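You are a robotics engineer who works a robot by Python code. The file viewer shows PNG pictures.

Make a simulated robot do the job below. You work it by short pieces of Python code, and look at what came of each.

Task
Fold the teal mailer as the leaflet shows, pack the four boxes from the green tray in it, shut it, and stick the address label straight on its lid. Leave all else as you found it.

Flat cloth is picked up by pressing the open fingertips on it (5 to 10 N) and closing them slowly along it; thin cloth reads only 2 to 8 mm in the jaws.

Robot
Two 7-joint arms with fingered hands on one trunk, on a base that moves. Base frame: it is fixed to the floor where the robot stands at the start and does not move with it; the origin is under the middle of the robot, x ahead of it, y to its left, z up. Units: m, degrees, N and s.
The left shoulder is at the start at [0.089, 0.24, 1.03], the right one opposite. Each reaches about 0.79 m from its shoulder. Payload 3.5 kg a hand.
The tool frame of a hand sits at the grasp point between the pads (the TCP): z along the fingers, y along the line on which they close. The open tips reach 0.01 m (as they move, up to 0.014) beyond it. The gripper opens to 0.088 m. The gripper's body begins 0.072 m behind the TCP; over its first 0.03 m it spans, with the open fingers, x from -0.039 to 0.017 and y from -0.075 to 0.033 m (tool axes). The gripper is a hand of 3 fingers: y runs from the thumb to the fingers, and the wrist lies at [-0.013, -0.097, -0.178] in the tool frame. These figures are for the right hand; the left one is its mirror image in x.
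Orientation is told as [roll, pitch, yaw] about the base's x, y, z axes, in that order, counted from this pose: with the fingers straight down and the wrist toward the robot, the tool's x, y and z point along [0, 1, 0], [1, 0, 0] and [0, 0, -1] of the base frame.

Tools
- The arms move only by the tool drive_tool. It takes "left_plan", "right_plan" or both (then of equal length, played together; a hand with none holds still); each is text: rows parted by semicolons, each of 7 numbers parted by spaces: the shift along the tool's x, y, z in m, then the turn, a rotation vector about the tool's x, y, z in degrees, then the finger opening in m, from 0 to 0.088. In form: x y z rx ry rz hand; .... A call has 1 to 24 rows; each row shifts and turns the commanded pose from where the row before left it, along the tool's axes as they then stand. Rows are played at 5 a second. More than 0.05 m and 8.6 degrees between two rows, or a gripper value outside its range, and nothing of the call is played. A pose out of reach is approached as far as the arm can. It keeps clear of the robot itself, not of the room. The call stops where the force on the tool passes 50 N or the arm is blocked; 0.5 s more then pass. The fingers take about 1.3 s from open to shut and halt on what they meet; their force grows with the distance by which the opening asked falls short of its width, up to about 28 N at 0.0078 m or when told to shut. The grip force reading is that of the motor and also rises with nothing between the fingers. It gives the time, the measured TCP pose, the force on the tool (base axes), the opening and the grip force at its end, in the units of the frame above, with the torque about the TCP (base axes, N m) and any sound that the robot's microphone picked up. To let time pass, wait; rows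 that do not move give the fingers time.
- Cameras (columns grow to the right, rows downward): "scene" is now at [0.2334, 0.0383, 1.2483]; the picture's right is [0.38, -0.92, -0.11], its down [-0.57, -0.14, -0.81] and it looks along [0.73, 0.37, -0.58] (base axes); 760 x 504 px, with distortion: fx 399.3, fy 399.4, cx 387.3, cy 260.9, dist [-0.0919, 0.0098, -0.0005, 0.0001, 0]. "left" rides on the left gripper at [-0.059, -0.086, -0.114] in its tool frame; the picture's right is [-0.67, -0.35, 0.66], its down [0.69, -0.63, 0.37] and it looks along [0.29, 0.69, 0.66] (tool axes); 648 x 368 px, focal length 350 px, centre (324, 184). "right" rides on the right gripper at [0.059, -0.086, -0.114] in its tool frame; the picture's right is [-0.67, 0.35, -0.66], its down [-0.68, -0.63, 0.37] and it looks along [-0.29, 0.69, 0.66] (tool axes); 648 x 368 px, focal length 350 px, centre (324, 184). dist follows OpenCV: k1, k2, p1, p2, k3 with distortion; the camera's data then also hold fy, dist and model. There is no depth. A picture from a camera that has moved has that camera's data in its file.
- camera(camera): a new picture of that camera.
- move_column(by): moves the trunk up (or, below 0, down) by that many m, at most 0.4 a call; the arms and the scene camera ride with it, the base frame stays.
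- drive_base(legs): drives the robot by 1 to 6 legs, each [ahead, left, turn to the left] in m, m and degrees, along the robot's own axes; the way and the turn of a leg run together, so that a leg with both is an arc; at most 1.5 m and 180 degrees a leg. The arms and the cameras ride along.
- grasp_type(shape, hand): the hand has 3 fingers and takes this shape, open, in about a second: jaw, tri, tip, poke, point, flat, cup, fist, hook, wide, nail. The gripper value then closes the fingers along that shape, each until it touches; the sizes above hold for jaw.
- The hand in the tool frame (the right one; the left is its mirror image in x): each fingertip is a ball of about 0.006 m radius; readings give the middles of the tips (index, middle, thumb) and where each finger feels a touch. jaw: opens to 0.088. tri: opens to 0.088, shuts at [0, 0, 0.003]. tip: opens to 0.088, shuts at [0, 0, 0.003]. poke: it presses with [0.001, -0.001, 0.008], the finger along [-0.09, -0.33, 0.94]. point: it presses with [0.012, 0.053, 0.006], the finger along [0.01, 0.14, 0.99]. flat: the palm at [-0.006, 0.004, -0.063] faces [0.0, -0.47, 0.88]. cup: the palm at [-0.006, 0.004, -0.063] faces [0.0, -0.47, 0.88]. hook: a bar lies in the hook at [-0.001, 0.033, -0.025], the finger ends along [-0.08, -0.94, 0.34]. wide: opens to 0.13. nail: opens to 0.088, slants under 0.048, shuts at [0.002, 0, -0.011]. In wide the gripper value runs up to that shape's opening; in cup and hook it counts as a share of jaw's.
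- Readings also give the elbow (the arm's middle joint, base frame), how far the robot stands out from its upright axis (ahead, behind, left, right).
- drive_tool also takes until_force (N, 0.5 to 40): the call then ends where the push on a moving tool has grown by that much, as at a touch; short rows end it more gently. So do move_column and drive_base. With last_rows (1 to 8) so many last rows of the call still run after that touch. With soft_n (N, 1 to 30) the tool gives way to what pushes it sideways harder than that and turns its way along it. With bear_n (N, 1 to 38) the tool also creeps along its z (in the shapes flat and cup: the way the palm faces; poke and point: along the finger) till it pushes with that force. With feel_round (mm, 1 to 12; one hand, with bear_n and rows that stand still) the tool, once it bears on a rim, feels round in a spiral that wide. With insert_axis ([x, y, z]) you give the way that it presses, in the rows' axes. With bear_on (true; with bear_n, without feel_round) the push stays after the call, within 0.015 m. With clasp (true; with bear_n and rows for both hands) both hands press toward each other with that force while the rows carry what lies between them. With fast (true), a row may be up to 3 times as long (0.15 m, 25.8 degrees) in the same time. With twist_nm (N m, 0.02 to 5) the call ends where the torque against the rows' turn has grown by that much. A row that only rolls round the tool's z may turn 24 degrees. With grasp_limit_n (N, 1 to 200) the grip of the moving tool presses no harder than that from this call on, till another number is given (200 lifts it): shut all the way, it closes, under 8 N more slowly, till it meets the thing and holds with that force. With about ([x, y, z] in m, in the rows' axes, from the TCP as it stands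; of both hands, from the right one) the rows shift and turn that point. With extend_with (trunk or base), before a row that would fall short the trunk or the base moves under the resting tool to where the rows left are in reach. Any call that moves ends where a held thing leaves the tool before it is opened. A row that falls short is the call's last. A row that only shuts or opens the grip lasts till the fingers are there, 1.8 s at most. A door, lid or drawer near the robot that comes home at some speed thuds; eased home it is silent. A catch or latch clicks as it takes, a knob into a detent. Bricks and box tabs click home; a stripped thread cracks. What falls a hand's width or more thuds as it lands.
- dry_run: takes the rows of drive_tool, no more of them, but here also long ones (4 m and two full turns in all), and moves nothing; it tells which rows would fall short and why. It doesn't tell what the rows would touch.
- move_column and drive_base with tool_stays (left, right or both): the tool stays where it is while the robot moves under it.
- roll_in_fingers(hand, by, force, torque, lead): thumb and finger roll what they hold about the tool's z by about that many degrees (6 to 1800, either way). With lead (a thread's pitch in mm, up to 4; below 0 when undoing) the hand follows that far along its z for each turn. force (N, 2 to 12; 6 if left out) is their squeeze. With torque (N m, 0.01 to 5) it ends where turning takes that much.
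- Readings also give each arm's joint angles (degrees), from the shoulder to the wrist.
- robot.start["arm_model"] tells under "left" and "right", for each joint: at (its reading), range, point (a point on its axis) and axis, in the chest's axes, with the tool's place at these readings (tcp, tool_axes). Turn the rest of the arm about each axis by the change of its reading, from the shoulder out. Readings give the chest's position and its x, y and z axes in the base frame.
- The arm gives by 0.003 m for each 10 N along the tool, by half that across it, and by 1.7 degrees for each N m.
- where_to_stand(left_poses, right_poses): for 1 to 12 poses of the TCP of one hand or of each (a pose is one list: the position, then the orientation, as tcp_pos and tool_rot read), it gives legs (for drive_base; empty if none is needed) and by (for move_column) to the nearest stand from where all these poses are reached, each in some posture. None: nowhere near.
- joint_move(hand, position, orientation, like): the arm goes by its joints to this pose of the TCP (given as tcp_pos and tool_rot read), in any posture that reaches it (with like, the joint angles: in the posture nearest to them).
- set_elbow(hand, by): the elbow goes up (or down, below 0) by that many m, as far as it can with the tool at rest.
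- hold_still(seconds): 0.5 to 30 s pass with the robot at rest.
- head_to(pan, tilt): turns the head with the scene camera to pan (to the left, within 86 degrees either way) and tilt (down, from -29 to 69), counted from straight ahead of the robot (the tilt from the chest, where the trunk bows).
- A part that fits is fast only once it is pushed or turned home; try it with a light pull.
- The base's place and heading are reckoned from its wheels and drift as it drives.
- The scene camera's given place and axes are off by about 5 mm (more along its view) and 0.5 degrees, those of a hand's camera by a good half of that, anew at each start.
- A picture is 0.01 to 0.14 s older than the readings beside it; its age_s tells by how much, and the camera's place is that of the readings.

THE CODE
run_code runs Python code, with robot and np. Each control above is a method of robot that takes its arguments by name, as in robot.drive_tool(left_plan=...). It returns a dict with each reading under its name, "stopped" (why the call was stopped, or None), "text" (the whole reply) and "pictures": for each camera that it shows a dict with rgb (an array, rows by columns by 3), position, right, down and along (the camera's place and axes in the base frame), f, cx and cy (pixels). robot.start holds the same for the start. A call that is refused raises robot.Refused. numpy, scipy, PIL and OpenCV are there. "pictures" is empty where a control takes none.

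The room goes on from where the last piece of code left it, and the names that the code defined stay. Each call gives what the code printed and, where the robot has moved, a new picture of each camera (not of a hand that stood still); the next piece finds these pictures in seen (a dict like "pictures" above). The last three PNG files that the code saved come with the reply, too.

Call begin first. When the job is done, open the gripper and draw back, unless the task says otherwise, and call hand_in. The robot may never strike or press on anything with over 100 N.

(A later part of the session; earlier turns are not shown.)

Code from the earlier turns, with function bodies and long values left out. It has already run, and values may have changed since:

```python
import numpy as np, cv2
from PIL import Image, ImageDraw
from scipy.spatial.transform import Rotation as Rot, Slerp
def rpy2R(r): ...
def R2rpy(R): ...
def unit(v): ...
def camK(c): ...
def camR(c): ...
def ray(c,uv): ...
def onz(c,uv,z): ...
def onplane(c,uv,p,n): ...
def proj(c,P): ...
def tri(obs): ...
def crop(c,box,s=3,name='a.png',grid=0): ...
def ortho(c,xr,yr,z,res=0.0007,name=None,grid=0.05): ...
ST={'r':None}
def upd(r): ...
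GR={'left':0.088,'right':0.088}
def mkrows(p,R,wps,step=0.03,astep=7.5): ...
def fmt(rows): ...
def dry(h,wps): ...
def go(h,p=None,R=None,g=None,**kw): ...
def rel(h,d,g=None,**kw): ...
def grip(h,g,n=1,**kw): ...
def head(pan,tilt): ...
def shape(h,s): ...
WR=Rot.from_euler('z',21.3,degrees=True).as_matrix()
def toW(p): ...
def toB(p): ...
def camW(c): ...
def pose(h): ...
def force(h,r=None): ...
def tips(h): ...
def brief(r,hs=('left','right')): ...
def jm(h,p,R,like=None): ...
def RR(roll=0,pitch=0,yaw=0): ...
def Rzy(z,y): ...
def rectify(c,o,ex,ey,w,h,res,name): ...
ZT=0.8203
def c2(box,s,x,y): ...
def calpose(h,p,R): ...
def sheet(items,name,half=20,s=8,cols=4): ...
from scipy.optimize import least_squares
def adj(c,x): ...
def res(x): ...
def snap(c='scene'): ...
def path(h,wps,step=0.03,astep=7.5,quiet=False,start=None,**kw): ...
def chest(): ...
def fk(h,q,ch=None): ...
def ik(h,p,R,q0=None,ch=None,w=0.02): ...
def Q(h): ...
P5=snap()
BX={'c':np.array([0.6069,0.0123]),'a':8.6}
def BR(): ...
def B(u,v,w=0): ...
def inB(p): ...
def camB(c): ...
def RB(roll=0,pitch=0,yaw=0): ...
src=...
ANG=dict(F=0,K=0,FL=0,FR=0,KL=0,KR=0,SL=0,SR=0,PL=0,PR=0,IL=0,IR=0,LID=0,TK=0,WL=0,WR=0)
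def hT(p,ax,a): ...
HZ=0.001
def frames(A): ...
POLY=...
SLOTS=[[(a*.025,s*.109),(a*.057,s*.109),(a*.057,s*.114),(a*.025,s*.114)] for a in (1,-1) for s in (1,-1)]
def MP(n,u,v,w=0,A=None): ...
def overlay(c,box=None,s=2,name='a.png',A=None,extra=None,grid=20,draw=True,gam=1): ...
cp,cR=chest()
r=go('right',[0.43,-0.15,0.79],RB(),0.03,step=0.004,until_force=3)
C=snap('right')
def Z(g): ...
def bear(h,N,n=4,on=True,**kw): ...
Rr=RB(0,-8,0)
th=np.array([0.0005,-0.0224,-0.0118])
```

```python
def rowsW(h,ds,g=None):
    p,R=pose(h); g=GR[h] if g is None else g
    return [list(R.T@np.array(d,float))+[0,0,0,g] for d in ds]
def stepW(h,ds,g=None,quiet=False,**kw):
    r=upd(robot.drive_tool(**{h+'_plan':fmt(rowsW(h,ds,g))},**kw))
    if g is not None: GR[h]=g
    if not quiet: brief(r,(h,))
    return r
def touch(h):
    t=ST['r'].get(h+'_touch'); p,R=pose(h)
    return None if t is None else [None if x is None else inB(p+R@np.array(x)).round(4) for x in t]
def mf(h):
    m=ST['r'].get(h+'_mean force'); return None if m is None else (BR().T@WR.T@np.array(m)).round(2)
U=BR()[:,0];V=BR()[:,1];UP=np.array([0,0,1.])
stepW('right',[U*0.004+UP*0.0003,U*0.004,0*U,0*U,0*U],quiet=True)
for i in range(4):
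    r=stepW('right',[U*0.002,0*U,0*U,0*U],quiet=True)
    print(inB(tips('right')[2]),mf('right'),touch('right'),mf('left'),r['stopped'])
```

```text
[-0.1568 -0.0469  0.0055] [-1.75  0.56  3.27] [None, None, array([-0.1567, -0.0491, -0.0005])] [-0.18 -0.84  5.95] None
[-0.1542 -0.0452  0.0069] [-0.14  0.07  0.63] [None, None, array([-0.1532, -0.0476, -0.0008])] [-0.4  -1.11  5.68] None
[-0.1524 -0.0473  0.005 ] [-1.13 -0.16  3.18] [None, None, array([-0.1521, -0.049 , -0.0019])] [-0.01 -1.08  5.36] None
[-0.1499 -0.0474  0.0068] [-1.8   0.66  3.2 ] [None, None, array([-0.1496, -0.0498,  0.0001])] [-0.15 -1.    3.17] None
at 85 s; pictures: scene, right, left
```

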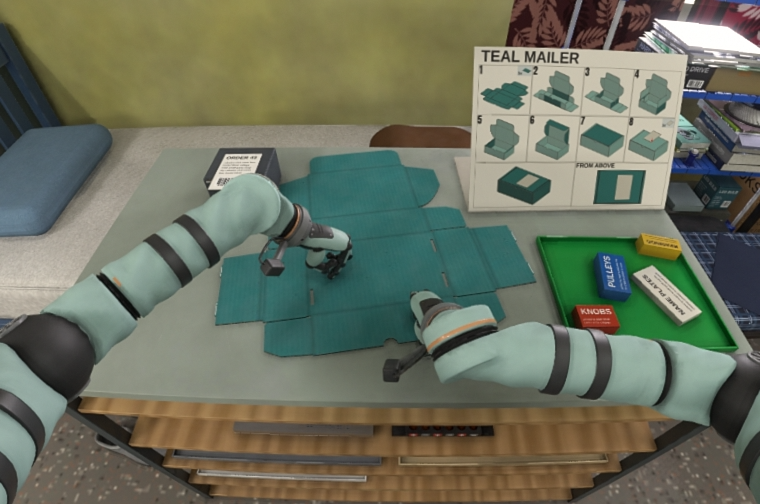

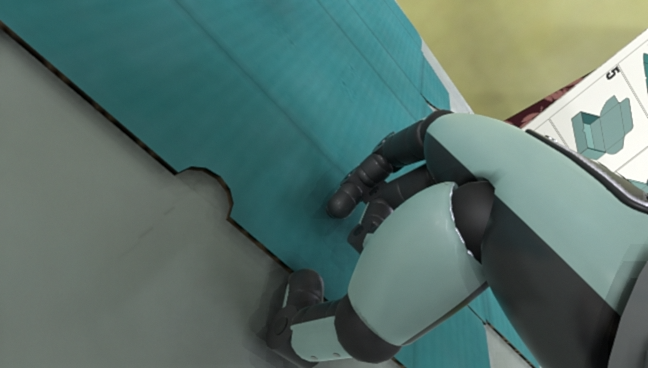

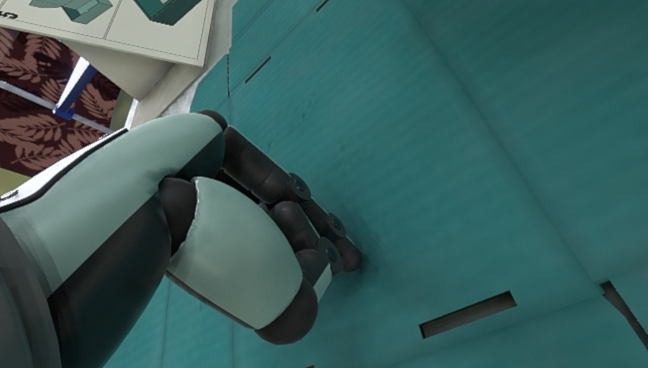

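```python
stepW('right',[-U*0.012+UP*0.004],quiet=True)
rel('left',[0,0,0.04],quiet=True)
shape('left','jaw')
path('left',[(B(0.025,0.035,0.03),RB(0,0,-85),0.088)])
go('left',B(0.025,0.035,0.0),RB(0,0,-85),step=0.004,until_force=3)
bear('left',10)
print(inB(tips('left')))
def fitbox(obs,A=None,free=()):
    # obs: (cam, panel,u,v,(px,py))
    c0=BX['c'].copy(); a0=BX['a']; A0={**ANG,**(A or {})}
    def f(x):
        BX['c']=c0+x[:2]; BX['a']=a0+x[2]; AA={**A0,**{k:x[3+i] for i,k in enumerate(free)}}
        return np.concatenate([proj(c,MP(n,u,v,0,AA))[0]-np.array(uv) for c,n,u,v,uv in obs])
    s=least_squares(f,np.array([0,0,0]+[A0[k] for k in free],float),x_scale=[.001,.001,1]+[1]*len(free)); r=f(s.x)
    for i,k in enumerate(free): ANG[k]=float(s.x[3+i])
    print('box',BX,{k:round(ANG[k],1) for k in free},'res',r.round(1))
P=snap(); overlay(P,(190,130,560,380),4)
```

```text
t=88.4 stop=None
 L p=[0.6271 0.0511 0.8511] rot=[  0.   -0.3 -76.4] F=[-0.2  0.7  0.8] T=[-0.   -0.01  0.01] gap=0.0845 gf=0.0
  left joints allow a turn about the tool's z of: [10.0, -140.0]
t=90.3 stop=stopped in row 7 (left hand): the force on the tool changed by as much as was asked; the commanded pose now lies on the row's line, as far along as the tool got
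 L p=[0.6277 0.049  0.8319] rot=[  0.1   0.1 -76.5] F=[-0.6  0.2  1.4] T=[-0.09 -0.03  0.05] gap=0.0829 gf=0.0
  left_touch: [None, [0.007, 0.0522, 0.0107], None]
  left joints allow a turn about the tool's z of: [10.0, -140.0]
  stopped in row 7 (left hand): the force on the tool changed by as much as was asked; the commanded pose now lies on the row's line, as far along as the tool got
t=91.2 stop=None
 L p=[0.6289 0.0493 0.8318] rot=[  0.3  -0.4 -76.5] F=[-2.   1.1  8.6] T=[-0.45 -0.14 -0.01] gap=0.0816 gf=0.0
  left_mean force: [-1.03, 0.87, 6.74]
  left_still pressing with: 10
  left_touch: [None, [0.0086, 0.0522, 0.0088], None]
  right_mean force: [0.04, -0.01, -0.15]
  left joints allow a turn about the tool's z of: [10.0, -140.0]
[[ 0.0257 -0.014   0.0086]
 [ 0.0392 -0.0159  0.0093]
 [ 0.0225  0.0828  0.0096]]
at 91 s; pictures: scene, right, left, a.png
```

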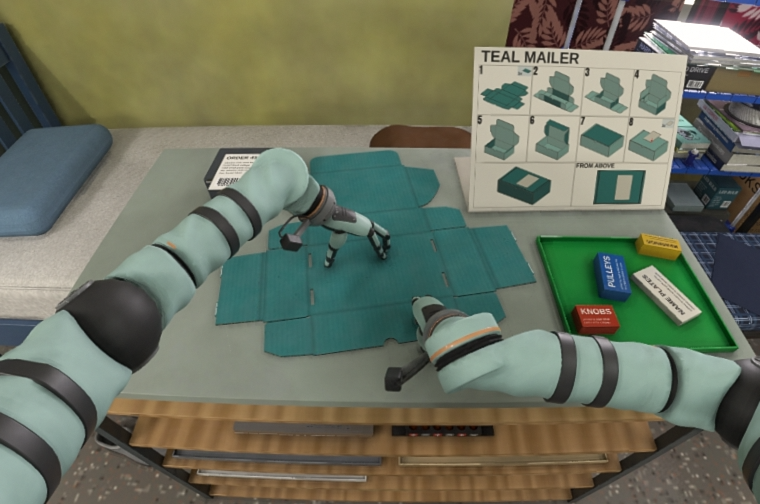

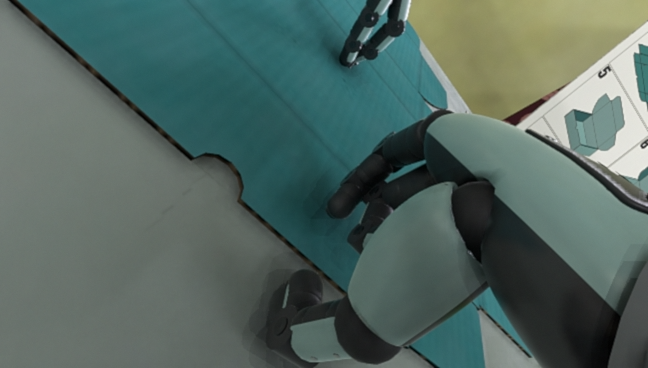

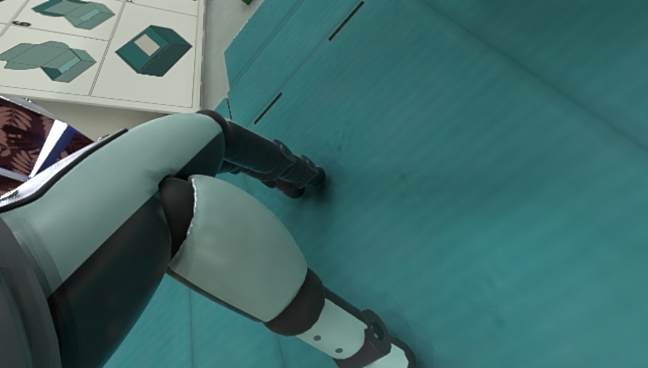

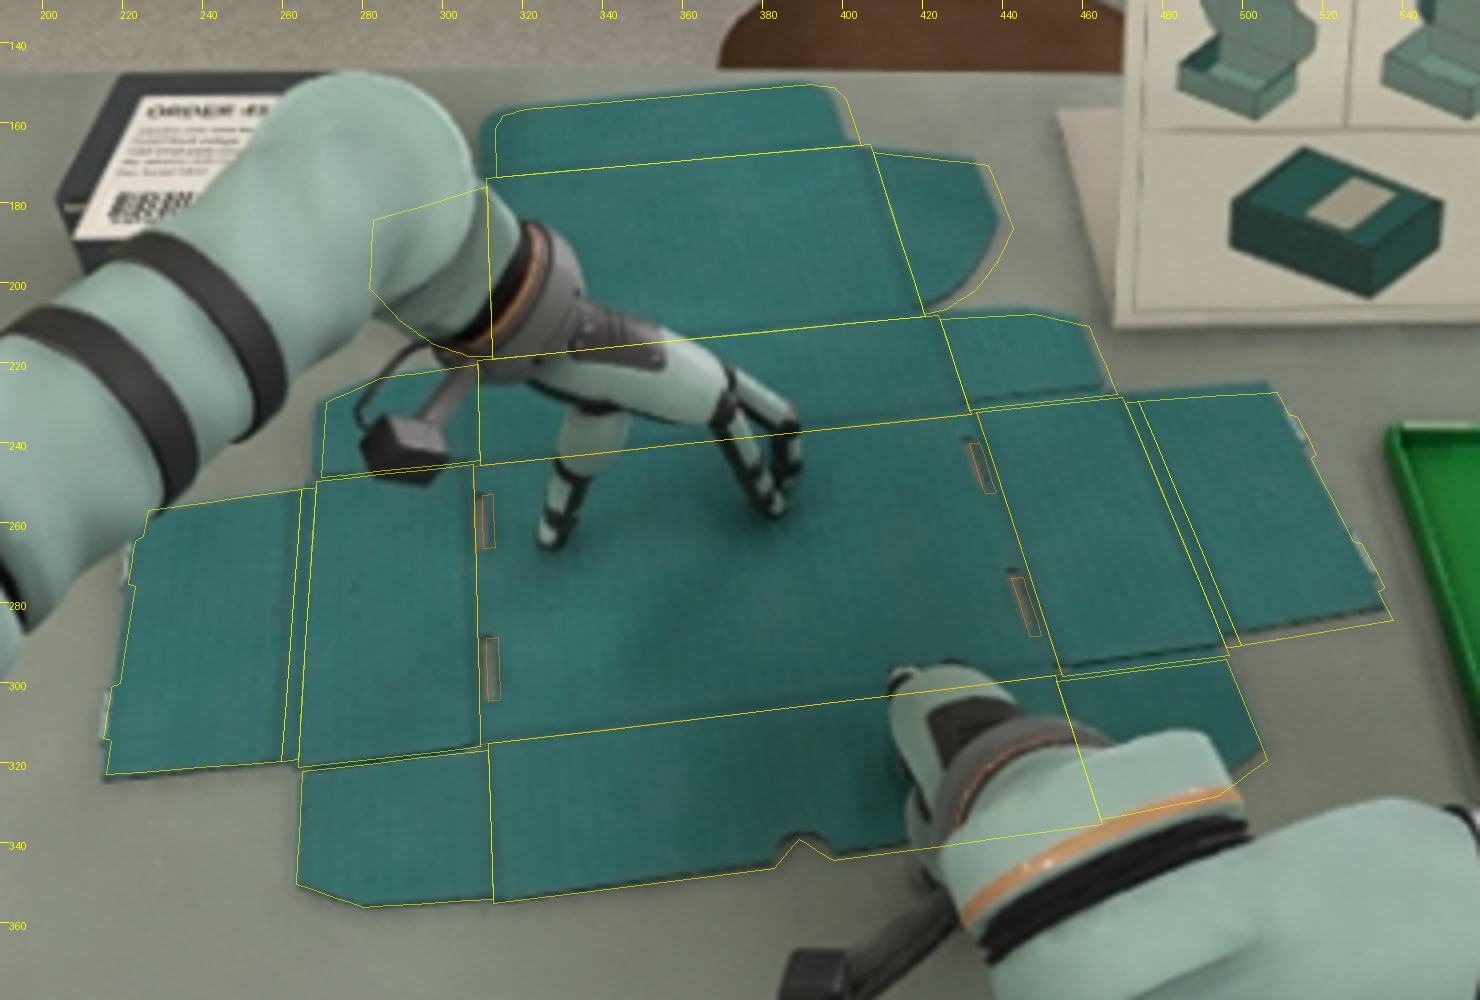

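```python
b=(190,130)
fitbox([(P,'IL',-.071,.2645,c2(b,4,102,779)),(P,'IR',-.071,-.2645,c2(b,4,1386,606)),(P,'IR',.071,-.2645,c2(b,4,1267,381)),(P,'F',-.148,.1145,c2(b,4,492,902)),(P,'WR',.270,-.169,c2(b,4,974,157))])
U=BR()[:,0];V=BR()[:,1]
p,R=pose('left'); 
print(R@np.array([1,0,0]))
# turn about tool x so that the thumb (at -y) goes down (+z): negative turn about x
r=upd(robot.drive_tool(left_plan=fmt([[0,0,0,-1.3,0,0,0.088]]+[Z(0.088)]*4),bear_n=12,bear_on=True)); brief(r,('left',)); print(inB(tips('left')))
```

```text
box {'c': array([0.6102, 0.0157]), 'a': np.float64(9.593357950522517)} {} res [ 0.4 -0.2 -0.6  0.3 -0.5  0.3  0.6 -0.2  0.   0.9]
[0.9723 0.2335 0.0052]
t=93.2 stop=None
 L p=[0.6256 0.0493 0.83  ] rot=[  0.4  -1.7 -76.2] F=[-2.3  1.  11.6] T=[-0.34 -0.13 -0.09] gap=0.081 gf=0.1
  left_mean force: [-2.94, 0.35, 10.48]
  left_still pressing with: 12
  left_touch: [None, [0.0076, 0.0534, 0.0095], [0.0005, -0.0513, 0.0068]]
  right_mean force: [0.03, 0.41, -0.23]
  left joints allow a turn about the tool's z of: [10.0, -140.0]
[[ 0.0194 -0.0164  0.0078]
 [ 0.0329 -0.0184  0.0086]
 [ 0.0173  0.0807  0.0062]]
at 93 s; pictures: scene
```

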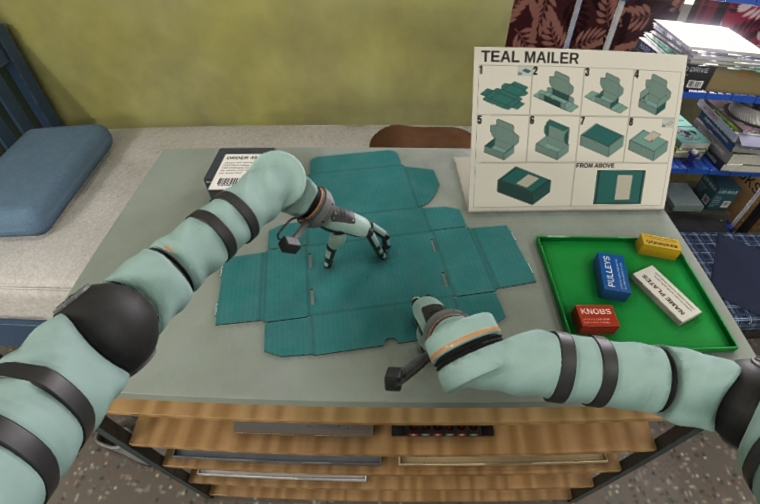

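```python
Rr=RB(0,-4.5,0)
path('right',[(B(-0.162,-0.035,0.014)-Rr@th,Rr,0.03)],quiet=True)
stepW('right',[-UP*0.002]*6,until_force=2)
r=stepW('right',[0*U]*4,quiet=True); print(inB(tips('right')),mf('right'),touch('right'))
for i in range(7):
    r=stepW('right',[U*0.002,0*U,0*U,0*U],quiet=True)
    print(inB(tips('right')[2]),mf('right'),touch('right'),mf('left'),r['stopped'])
    if mf('right')[0]<-5: break
C=snap('right'); crop(C,(220,140,420,368),5,'a.png')
```

```text
t=98.4 stop=stopped in row 6 (right hand): the force on the tool changed by as much as was asked; the commanded pose now lies on the row's line, as far along as the tool got
 R p=[ 0.4808 -0.0423  0.8161] rot=[ 0.1 -4.3  9.6] F=[ 0.3 -0.2  0.6] T=[ 0.02 -0.02  0.  ] gap=0.0306 gf=0.1
  left_still pressing with: 12
  left_touch: [None, [0.0072, 0.0526, 0.0092], [-0.0034, -0.0517, 0.0075]]
  right_touch: [[0.0033, 0.0177, -0.0041], None, None]
  right joints allow a turn about the tool's z of: [70.0, -60.0]
  stopped in row 6 (right hand): the force on the tool changed by as much as was asked; the commanded pose now lies on the row's line, as far along as the tool got
[[-0.1184 -0.0369  0.009 ]
 [-0.144  -0.0452  0.0355]
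 [-0.1606 -0.0368  0.0078]] [-0.11 -0.19  0.25] None
[-0.1594 -0.0365  0.0075] [-0.28 -0.2  -0.17] None [-0.88  1.51 11.74] None
[-0.1561 -0.0356  0.0079] [-0.35 -0.29  0.  ] None [ 0.39  0.38 11.52] None
[-0.1551 -0.0367  0.0083] [0.38 0.04 0.31] None [ 0.09  1.07 11.93] None
[-0.1541 -0.0341  0.0075] [-0.3   0.22 -0.18] None [ 0.2   1.2  12.23] None
[-0.1535 -0.0352  0.0071] [-2.55  0.3   1.13] [None, None, array([-0.1479, -0.0373,  0.0018])] [ 0.57  0.81 11.7 ] None
[-0.1536 -0.0366  0.008 ] [-6.22 -1.3   0.9 ] [None, None, array([-0.1483, -0.0398,  0.0011])] [ 1.63  0.76 11.05] None
at 106 s; pictures: scene, right, left, a.png
```

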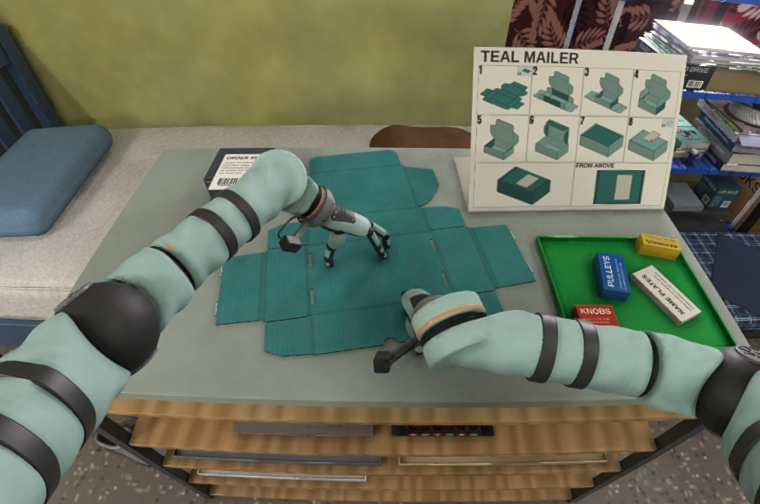

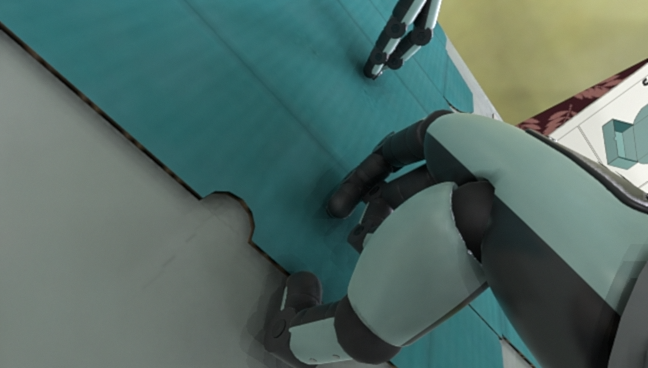

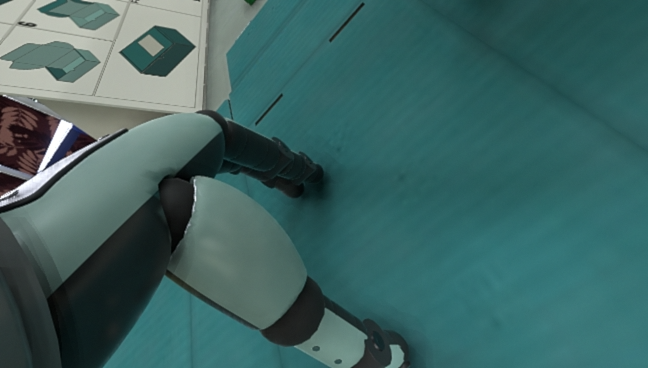

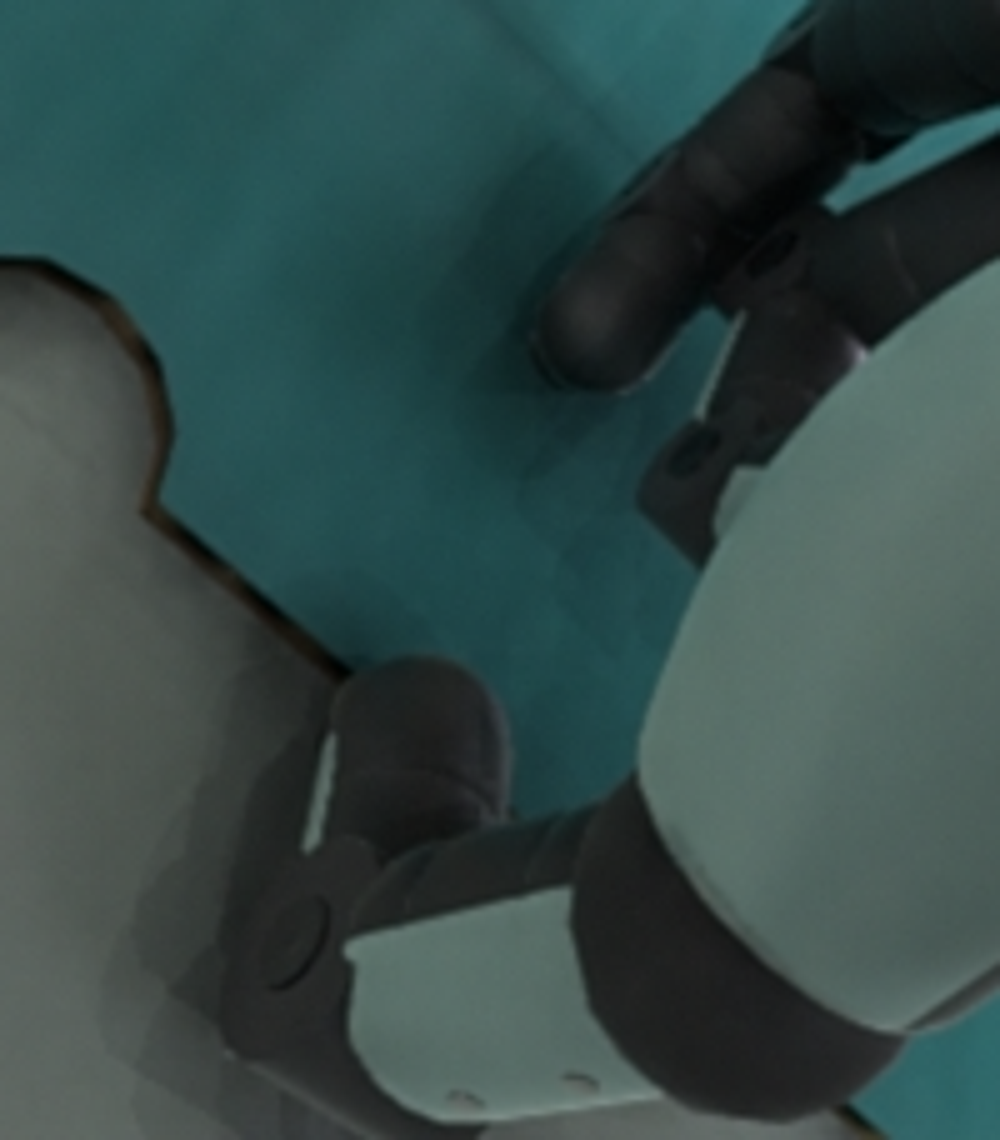

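```python
def arcsteps(r,a0,a1,n,d):
    # steps of a point at radius r about a hinge; d = outward horizontal direction
    a=np.radians(np.linspace(a0,a1,n+1)); P=[r*(np.cos(t)*d+np.sin(t)*UP) for t in a]
    return [P[i+1]-P[i] for i in range(n)]
r=stepW('right',arcsteps(0.071,0,12,6,-U)+[0*U]*3,quiet=True)
print(inB(tips('right')),mf('right'),touch('right'),mf('left'),r['stopped'])
C=snap('right'); overlay(C,(0,0,450,368),3,'a.png')
```

```text
[[-0.1065 -0.0366  0.0241]
 [-0.1327 -0.0446  0.05  ]
 [-0.1503 -0.0357  0.0221]] [-10.14  -1.01  -1.06] [None, None, array([-0.1459, -0.039 ,  0.0145])] [ 3.1  -0.61 12.38] None
at 110 s; pictures: scene, right, a.png
```

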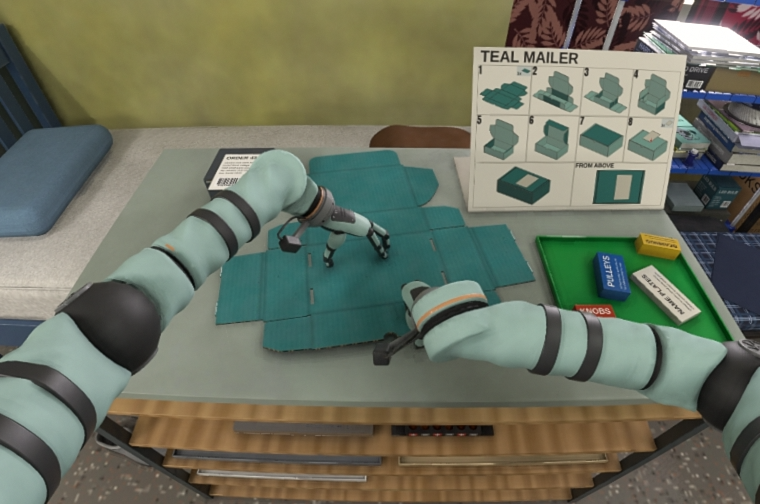

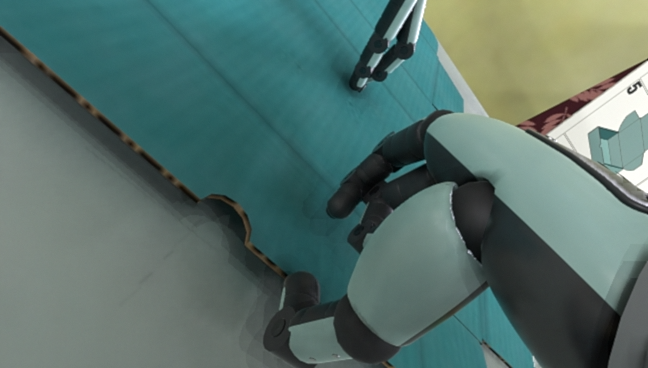

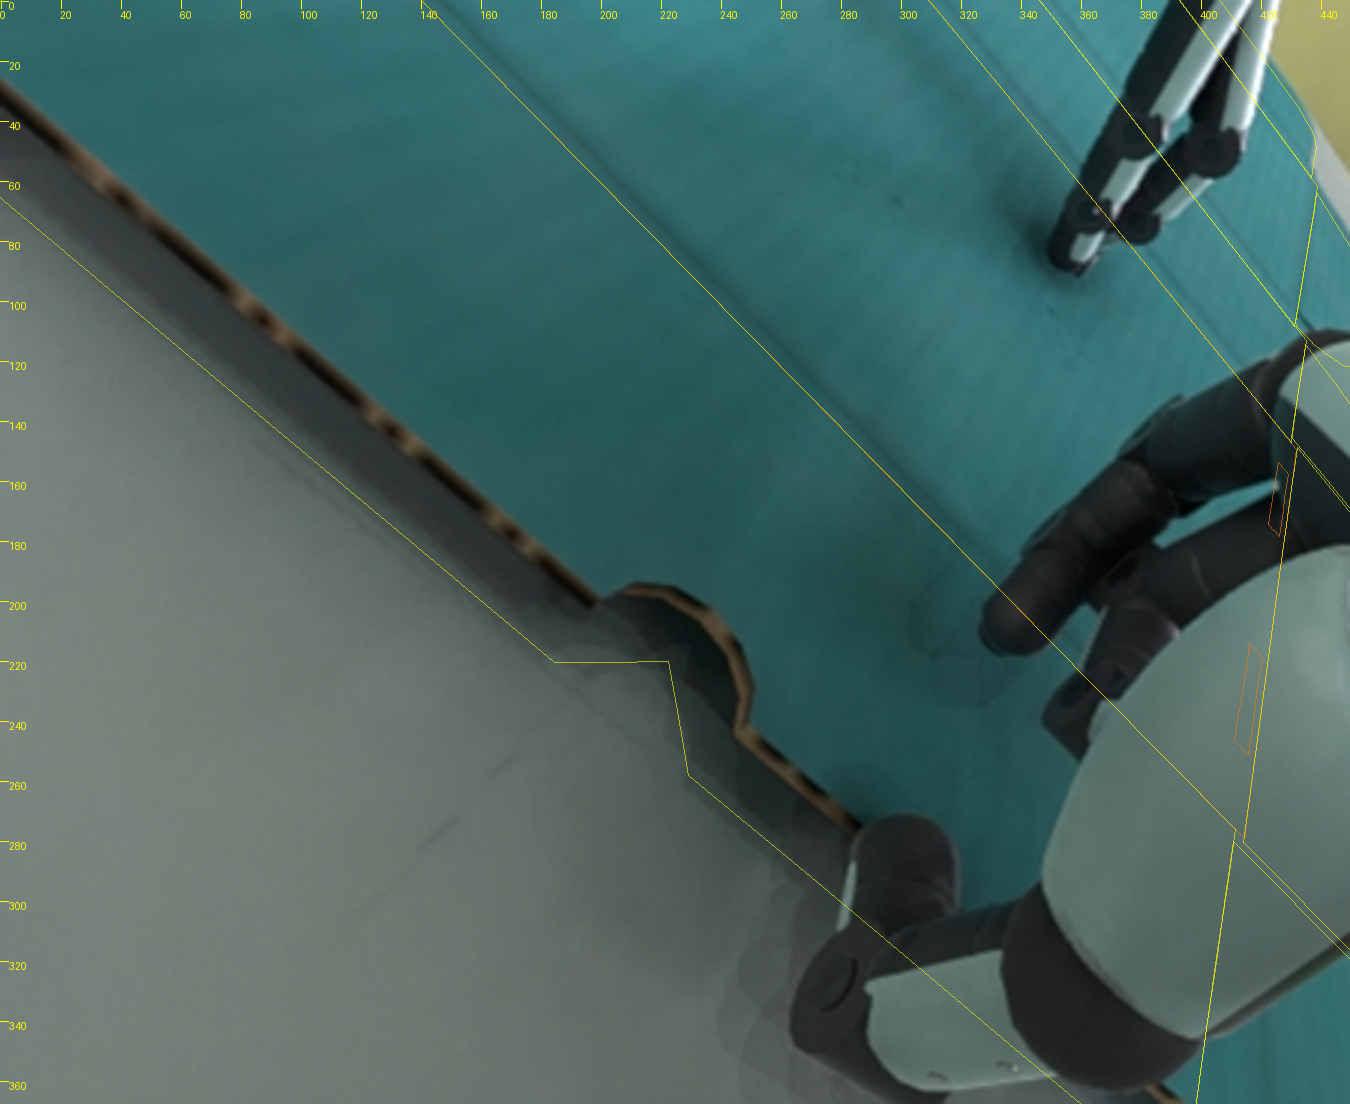

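```python
def polar(p,hu=-0.077,sg=-1):
    q=inB(p); return np.hypot(q[0]-hu,q[2]-HZ), np.degrees(np.arctan2(q[2]-HZ,sg*(q[0]-hu)))
stepW('right',[-U*0.0012],quiet=True)
for a in (12,23,34):
    r=stepW('right',arcsteps(0.071,a,a+11,4,-U)+[0*U]*3,quiet=True)
    t=np.radians(a+11); f=mf('right')
    print(inB(tips('right')[2]),f,'rad',f@[-np.cos(t),0,np.sin(t)],'tan',f@[np.sin(t),0,np.cos(t)],touch('right'),mf('left'),r['stopped'])
P=snap(); ANG['F']=45; overlay(P,(190,130,560,380),4)
```

```text
[-0.1443 -0.0357  0.0361] [ 0.03 -0.03 -0.25] rad -0.12529792772589166 tan -0.2184042795084319 None [ 1.7   0.14 11.87] None
[-0.1376 -0.0355  0.0468] [ 0.22 -0.12  0.01] rad -0.17679633692740168 tan 0.13131281448911475 None [ 0.97  0.16 10.86] None
[-0.1305 -0.0353  0.0571] [-0.14 -0.3  -0.19] rad -0.035355339059327355 tan -0.2333452377915607 None [ 1.06  1.46 11.24] None
at 117 s; pictures: scene, right, a.png
```

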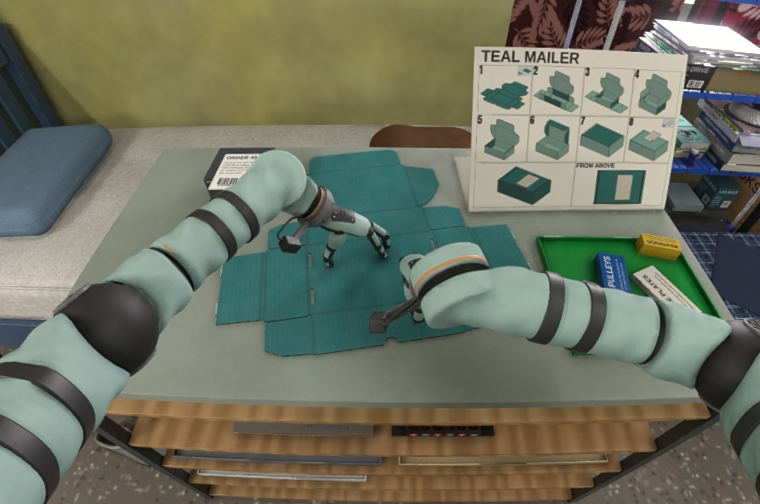

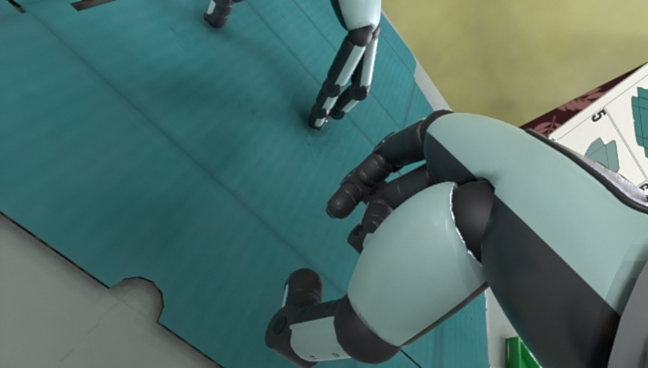

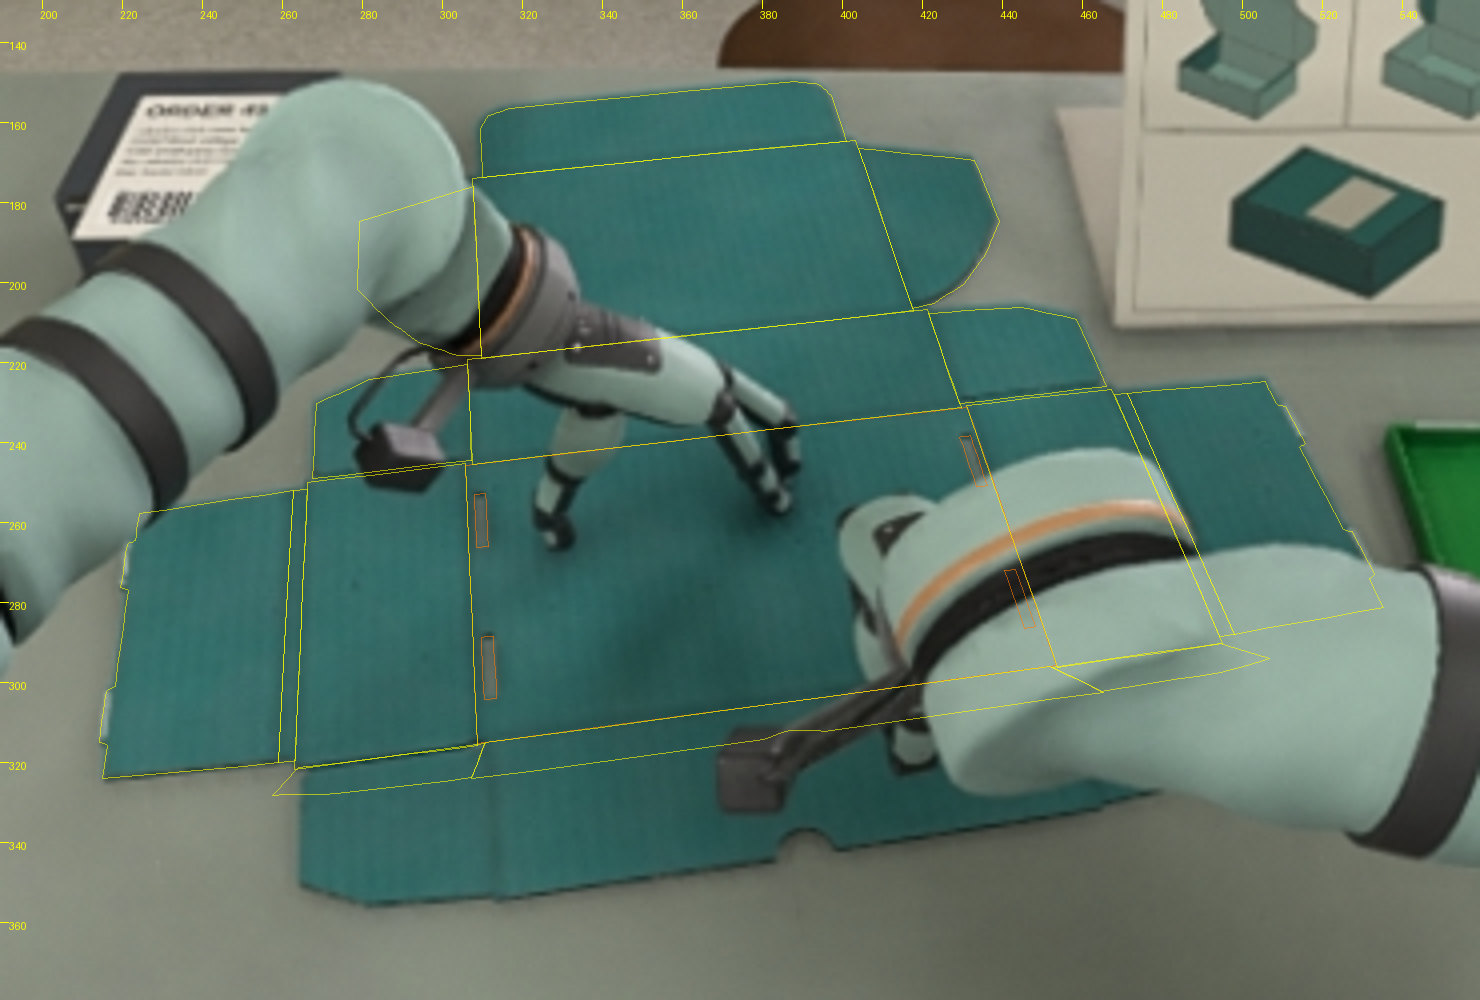

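```python
ANG['F']=0
go('right',[0.45,-0.2,0.96],RR(0,0,10))
def slide(h,wps,N,step=0.012,astep=3,on=True):
    # wps: list of (cx,cy,angle) for the box; the hand rides with it
    p,R=pose(h); pb=inB(p); Rb=BR().T@R; c0,a0=BX['c'].copy(),BX['a']; W=[]
    for x,y,a in wps:
        BX['c']=np.array([x,y]); BX['a']=a; W.append((B(*pb),BR()@Rb,GR[h]))
    return path(h,W,step=step,astep=astep,bear_n=N,bear_on=on)
bear('left',6)
slide('left',[(0.56,0.013,8.0)],6)
P=snap(); overlay(P,(150,130,600,430),3)
```

```text
t=120.7 stop=None
 R p=[ 0.4531 -0.2002  0.9609] rot=[ 0.3 -0.4 10.4] F=[-0.1  0.1  0.4] T=[0.01 0.01 0.  ] gap=0.0302 gf=0.0
  left_still pressing with: 12
  left_touch: [None, [0.0063, 0.0521, 0.0092], [-0.0037, -0.0519, 0.0059]]
  right joints allow a turn about the tool's z of: [50.0, -130.0]
t=121.6 stop=None
 L p=[0.629  0.0483 0.8306] rot=[  0.3  -1.7 -76.2] F=[1.2 1.1 5.5] T=[-0.15 -0.08 -0.02] gap=0.077 gf=0.1
  left_mean force: [-0.22, 1.51, 7.29]
  left_still pressing with: 6
  left_touch: [None, [0.007, 0.0518, 0.0101], [-0.0057, -0.0512, 0.0067]]
  right_mean force: [0.13, -0.11, -0.02]
  left joints allow a turn about the tool's z of: [10.0, -140.0]
t=123.2 stop=None
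 L p=[0.5784 0.0469 0.8314] rot=[  0.3  -1.5 -77.7] F=[1.1 0.6 7.6] T=[ 0.01 -0.01 -0.01] gap=0.0775 gf=0.1
  left_still pressing with: 6
  left_touch: [None, [0.0076, 0.053, 0.0102], [-0.0022, -0.0518, 0.0067]]
  left joints allow a turn about the tool's z of: [40.0, -170.0]
at 123 s; pictures: scene, right, left, a.png
```

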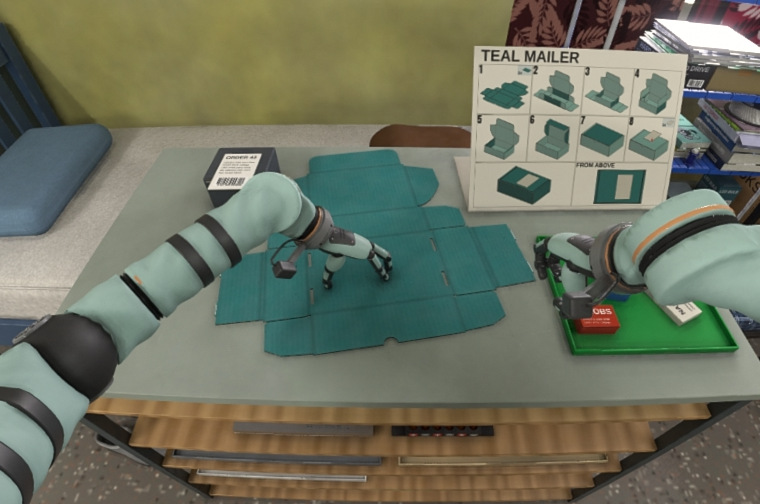

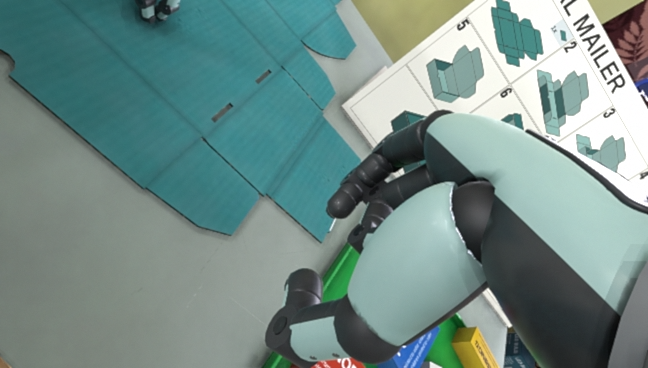

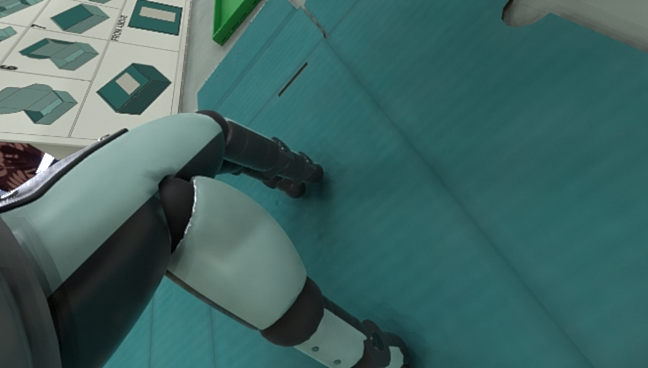

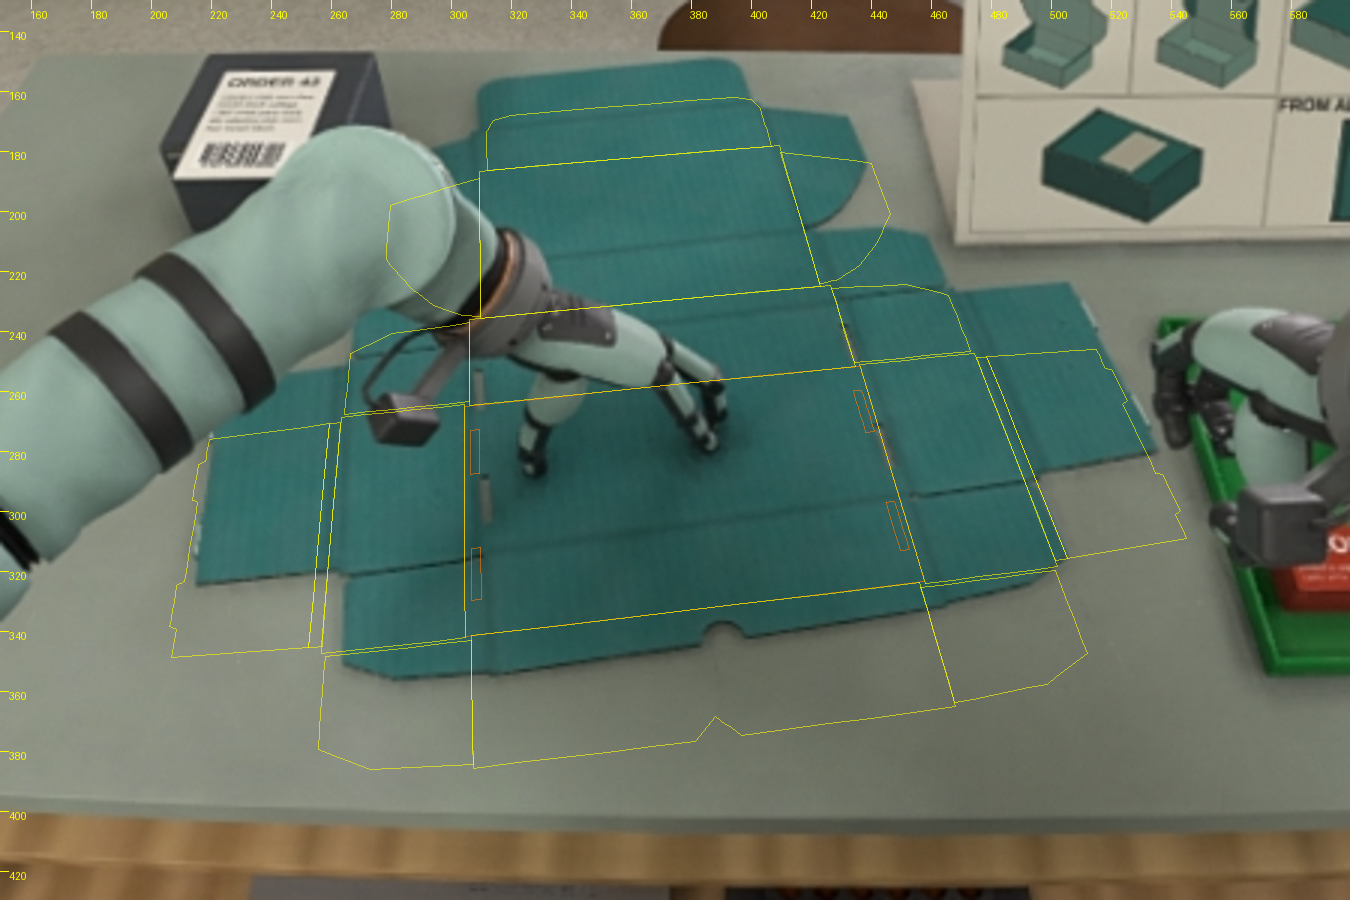

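```python
rel('left',[0,0,0.04],quiet=True)
r=shape('left','wide'); GR['left']=0.13; print(r['left_fingertips'])
P=snap(); BX['c']=np.array([0.6105,0.0157]); BX['a']=9.8; U=BR()[:,0];V=BR()[:,1]
t=np.array(r['left_fingertips']); tilt=np.degrees(np.arctan2(max(t[0,2],t[1,2])-t[2,2],t[1,1]-t[2,1])); print(tilt)
Rl=RB(0,0,-85)@Rot.from_euler('x',-tilt,degrees=True).as_matrix()
path('left',[(B(0.02,0.02,0.02),Rl,0.13)],quiet=True)
go('left',B(0.02,0.02,-0.02),Rl,step=0.004,until_force=3)
bear('left',5,n=6); print(ST['r']['left_fingertips'],inB(tips('left')))
slide('left',[(0.58,0.013,8.5)],5)
P=snap(); overlay(P,(150,130,600,430),3)
```

```text
[[-0.0052, 0.0706, -0.0119], [0.0096, 0.0701, -0.0101], [-0.0004, -0.0704, -0.0121]]
0.8155432028971261
t=130.2 stop=stopped in row 8 (left hand): the force on the tool changed by as much as was asked; the commanded pose now lies on the row's line, as far along as the tool got
 L p=[0.6282 0.041  0.8171] rot=[  0.2  -0.6 -75.2] F=[-0.5  0.1  1.2] T=[ 0.01 -0.    0.  ] gap=0.1298 gf=0.1
  left_touch: [None, None, [0.0007, -0.0717, -0.0068]]
  left joints allow a turn about the tool's z of: [10.0, -130.0]
  stopped in row 8 (left hand): the force on the tool changed by as much as was asked; the commanded pose now lies on the row's line, as far along as the tool got
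t=131.8 stop=None
 L p=[0.6281 0.0412 0.8166] rot=[  0.2  -0.8 -75.2] F=[ 1.3 -0.2  6.1] T=[ 0.07 -0.01  0.05] gap=0.1298 gf=0.1
  left_mean force: [-0.09, 1.02, 4.01]
  left_still pressing with: 5
  left_touch: [None, [0.0079, 0.0749, -0.0065], [0.0, -0.0705, -0.0085]]
  right_mean force: [0.19, -0.2, -0.01]
  left joints allow a turn about the tool's z of: [10.0, -130.0]
[[-0.0045, 0.0712, -0.0118], [0.0085, 0.072, -0.0128], [-0.0001, -0.0713, -0.0131]] [[ 0.0233 -0.049   0.0091]
 [ 0.0363 -0.0487  0.0101]
 [ 0.0153  0.0933  0.0084]]
t=132.7 stop=None
 L p=[0.6003 0.0365 0.8166] rot=[  0.2  -0.8 -76. ] F=[1.8 0.9 6. ] T=[-0.11 -0.02  0.07] gap=0.1295 gf=0.0
  left_still pressing with: 5
  left_touch: [None, [0.0074, 0.0744, -0.0055], [0.0011, -0.0704, -0.0087]]
  left joints allow a turn about the tool's z of: [20.0, -150.0]
at 133 s; pictures: scene, left, a.png
```

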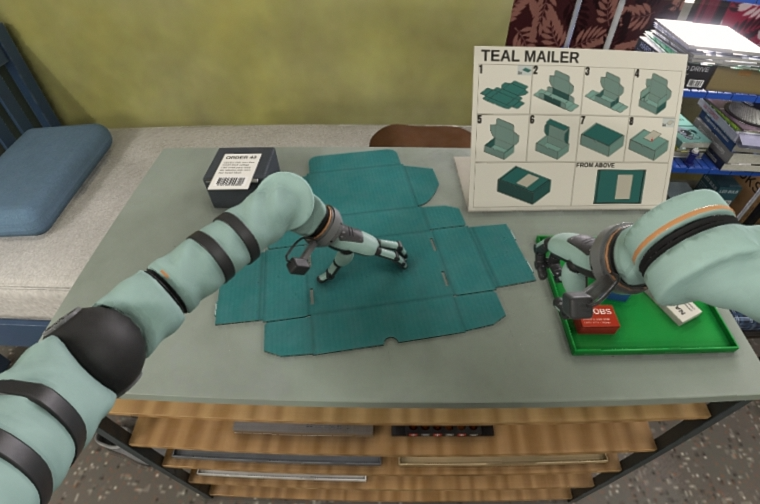

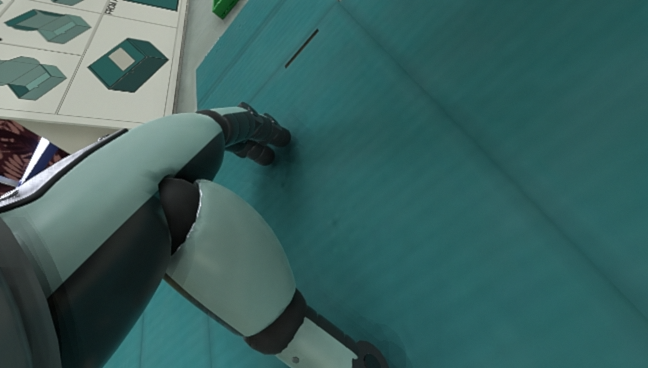

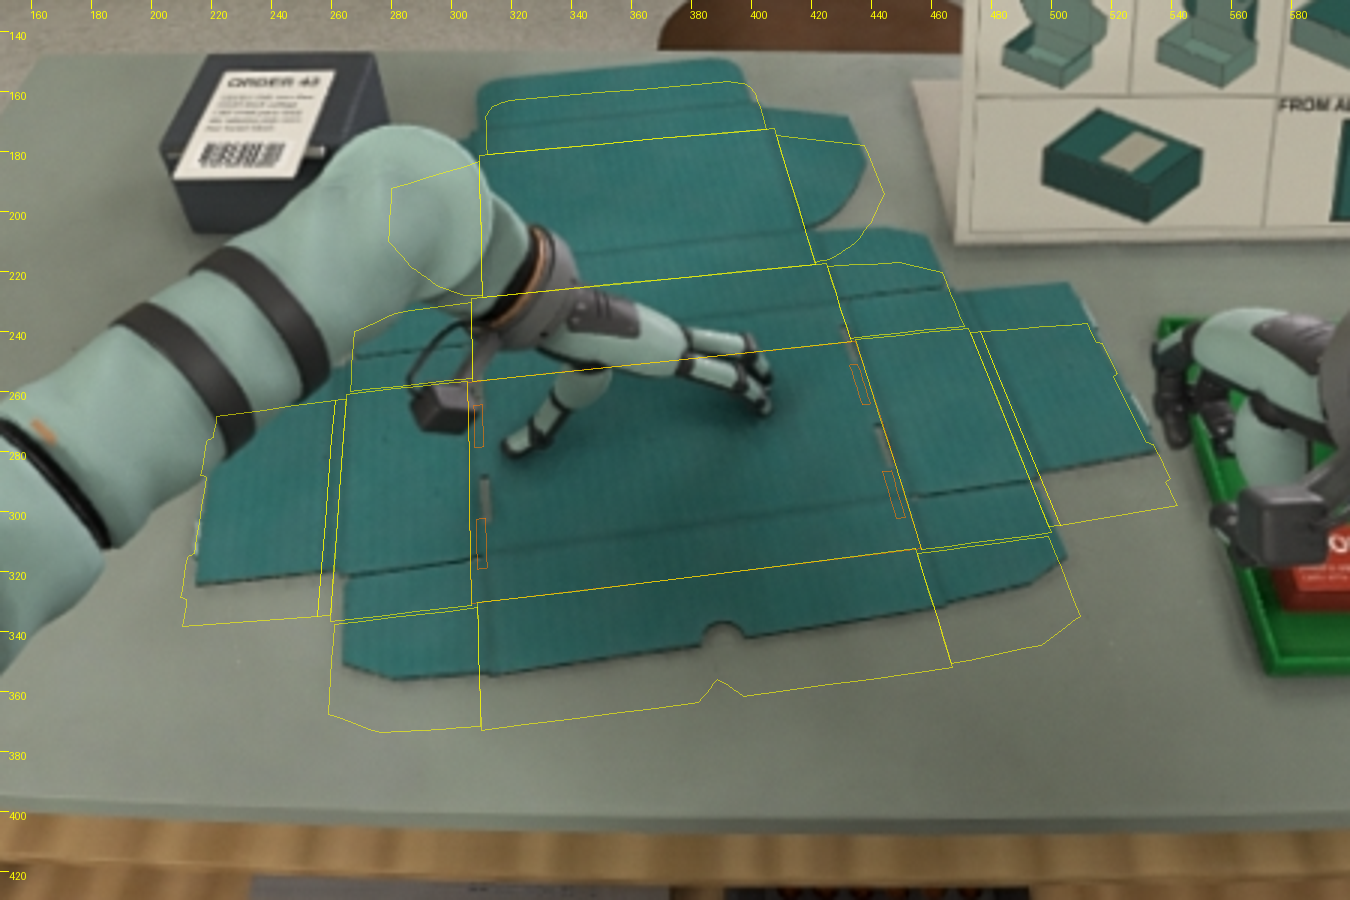

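```python
def setbox(x,y,a):
    global U,V
    BX['c']=np.array([x,y],float); BX['a']=float(a); U=BR()[:,0];V=BR()[:,1]
setbox(0.6105,0.0157,9.8)
def path2(wl,wr,step=0.03,astep=7.5,quiet=False,**kw):
    # synchronous waypoints for both hands
    pl,Rl=pose('left'); pr,Rr=pose('right'); L=[];Rr_=[]
    for a,b in zip(wl,wr):
        n=max(len(mkrows(pl,Rl,[a],step,astep)),len(mkrows(pr,Rr,[b],step,astep)))
        L+=mkrows(pl,Rl,[tuple(a[:3])+(n,)]); Rr_+=mkrows(pr,Rr,[tuple(b[:3])+(n,)])
        pl,Rl=np.array(a[0],float),a[1]; pr,Rr=np.array(b[0],float),b[1]
    for i in range(0,len(L),24):
        r=upd(robot.drive_tool(left_plan=fmt(L[i:i+24]),right_plan=fmt(Rr_[i:i+24]),**kw))
        GR['left']=L[i:i+24][-1][6]; GR['right']=Rr_[i:i+24][-1][6]
        if r['stopped']: break
    if not quiet or r['stopped']: brief(r)
    return r
rel('left',[0,0,0.06],quiet=True)
shape('left','nail')
NAILI={'right':np.array([0.002,0.0165,-0.0035]),'left':np.array([-0.002,0.0165,-0.0035])}
Rn=RB(0,7,0)
pl=B(0.088,0.225,0.02)-Rn@NAILI['left']; pr=B(0.158,-0.157,0.02)-Rn@NAILI['right']
print(ik('left',pl,Rn,Q('left')),ik('right',pr,Rn,Q('right')))
path2([(pl+[0,0,0.05],Rn,0.03),(pl,Rn,0.03)],[(pr+[-0.05,0,0.06],Rn,0.03),(pr,Rn,0.03)])
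P=snap(); overlay(P,(150,130,600,430),3)
```

```text
(array([ 58.,  40., -38.,  71.,  64., -85.,  67.]), 0.0, 0.0, array([0.31, 0.37, 1.02])) (array([ 82.,  16., -62.,  20.,  79., -54.,  28.]), 0.0619, 3.4, array([ 0.36, -0.17,  1.09]))
t=137.6 stop=None
 L p=[0.641  0.2537 0.8884] rot=[0.  7.  9.8] F=[-0.   0.4 -0.3] T=[0.01 0.03 0.01] gap=0.0307 gf=0.1
 R p=[ 0.7246 -0.1162  0.8955] rot=[-0.1  7.   9.8] F=[ 0.3  0.5 -0.1] T=[-0.01  0.01 -0.02] gap=0.0302 gf=0.1
  right hand out of reach, approached as far as the arm can: row 12 (row 12: the arm is stretched; short by 0.003 m and 0.0 degrees)
  left joints allow a turn about the tool's z of: [80.0, -80.0]
  right joints allow a turn about the tool's z of: [20.0, 0.0]
at 138 s; pictures: scene, right, left, a.png
```

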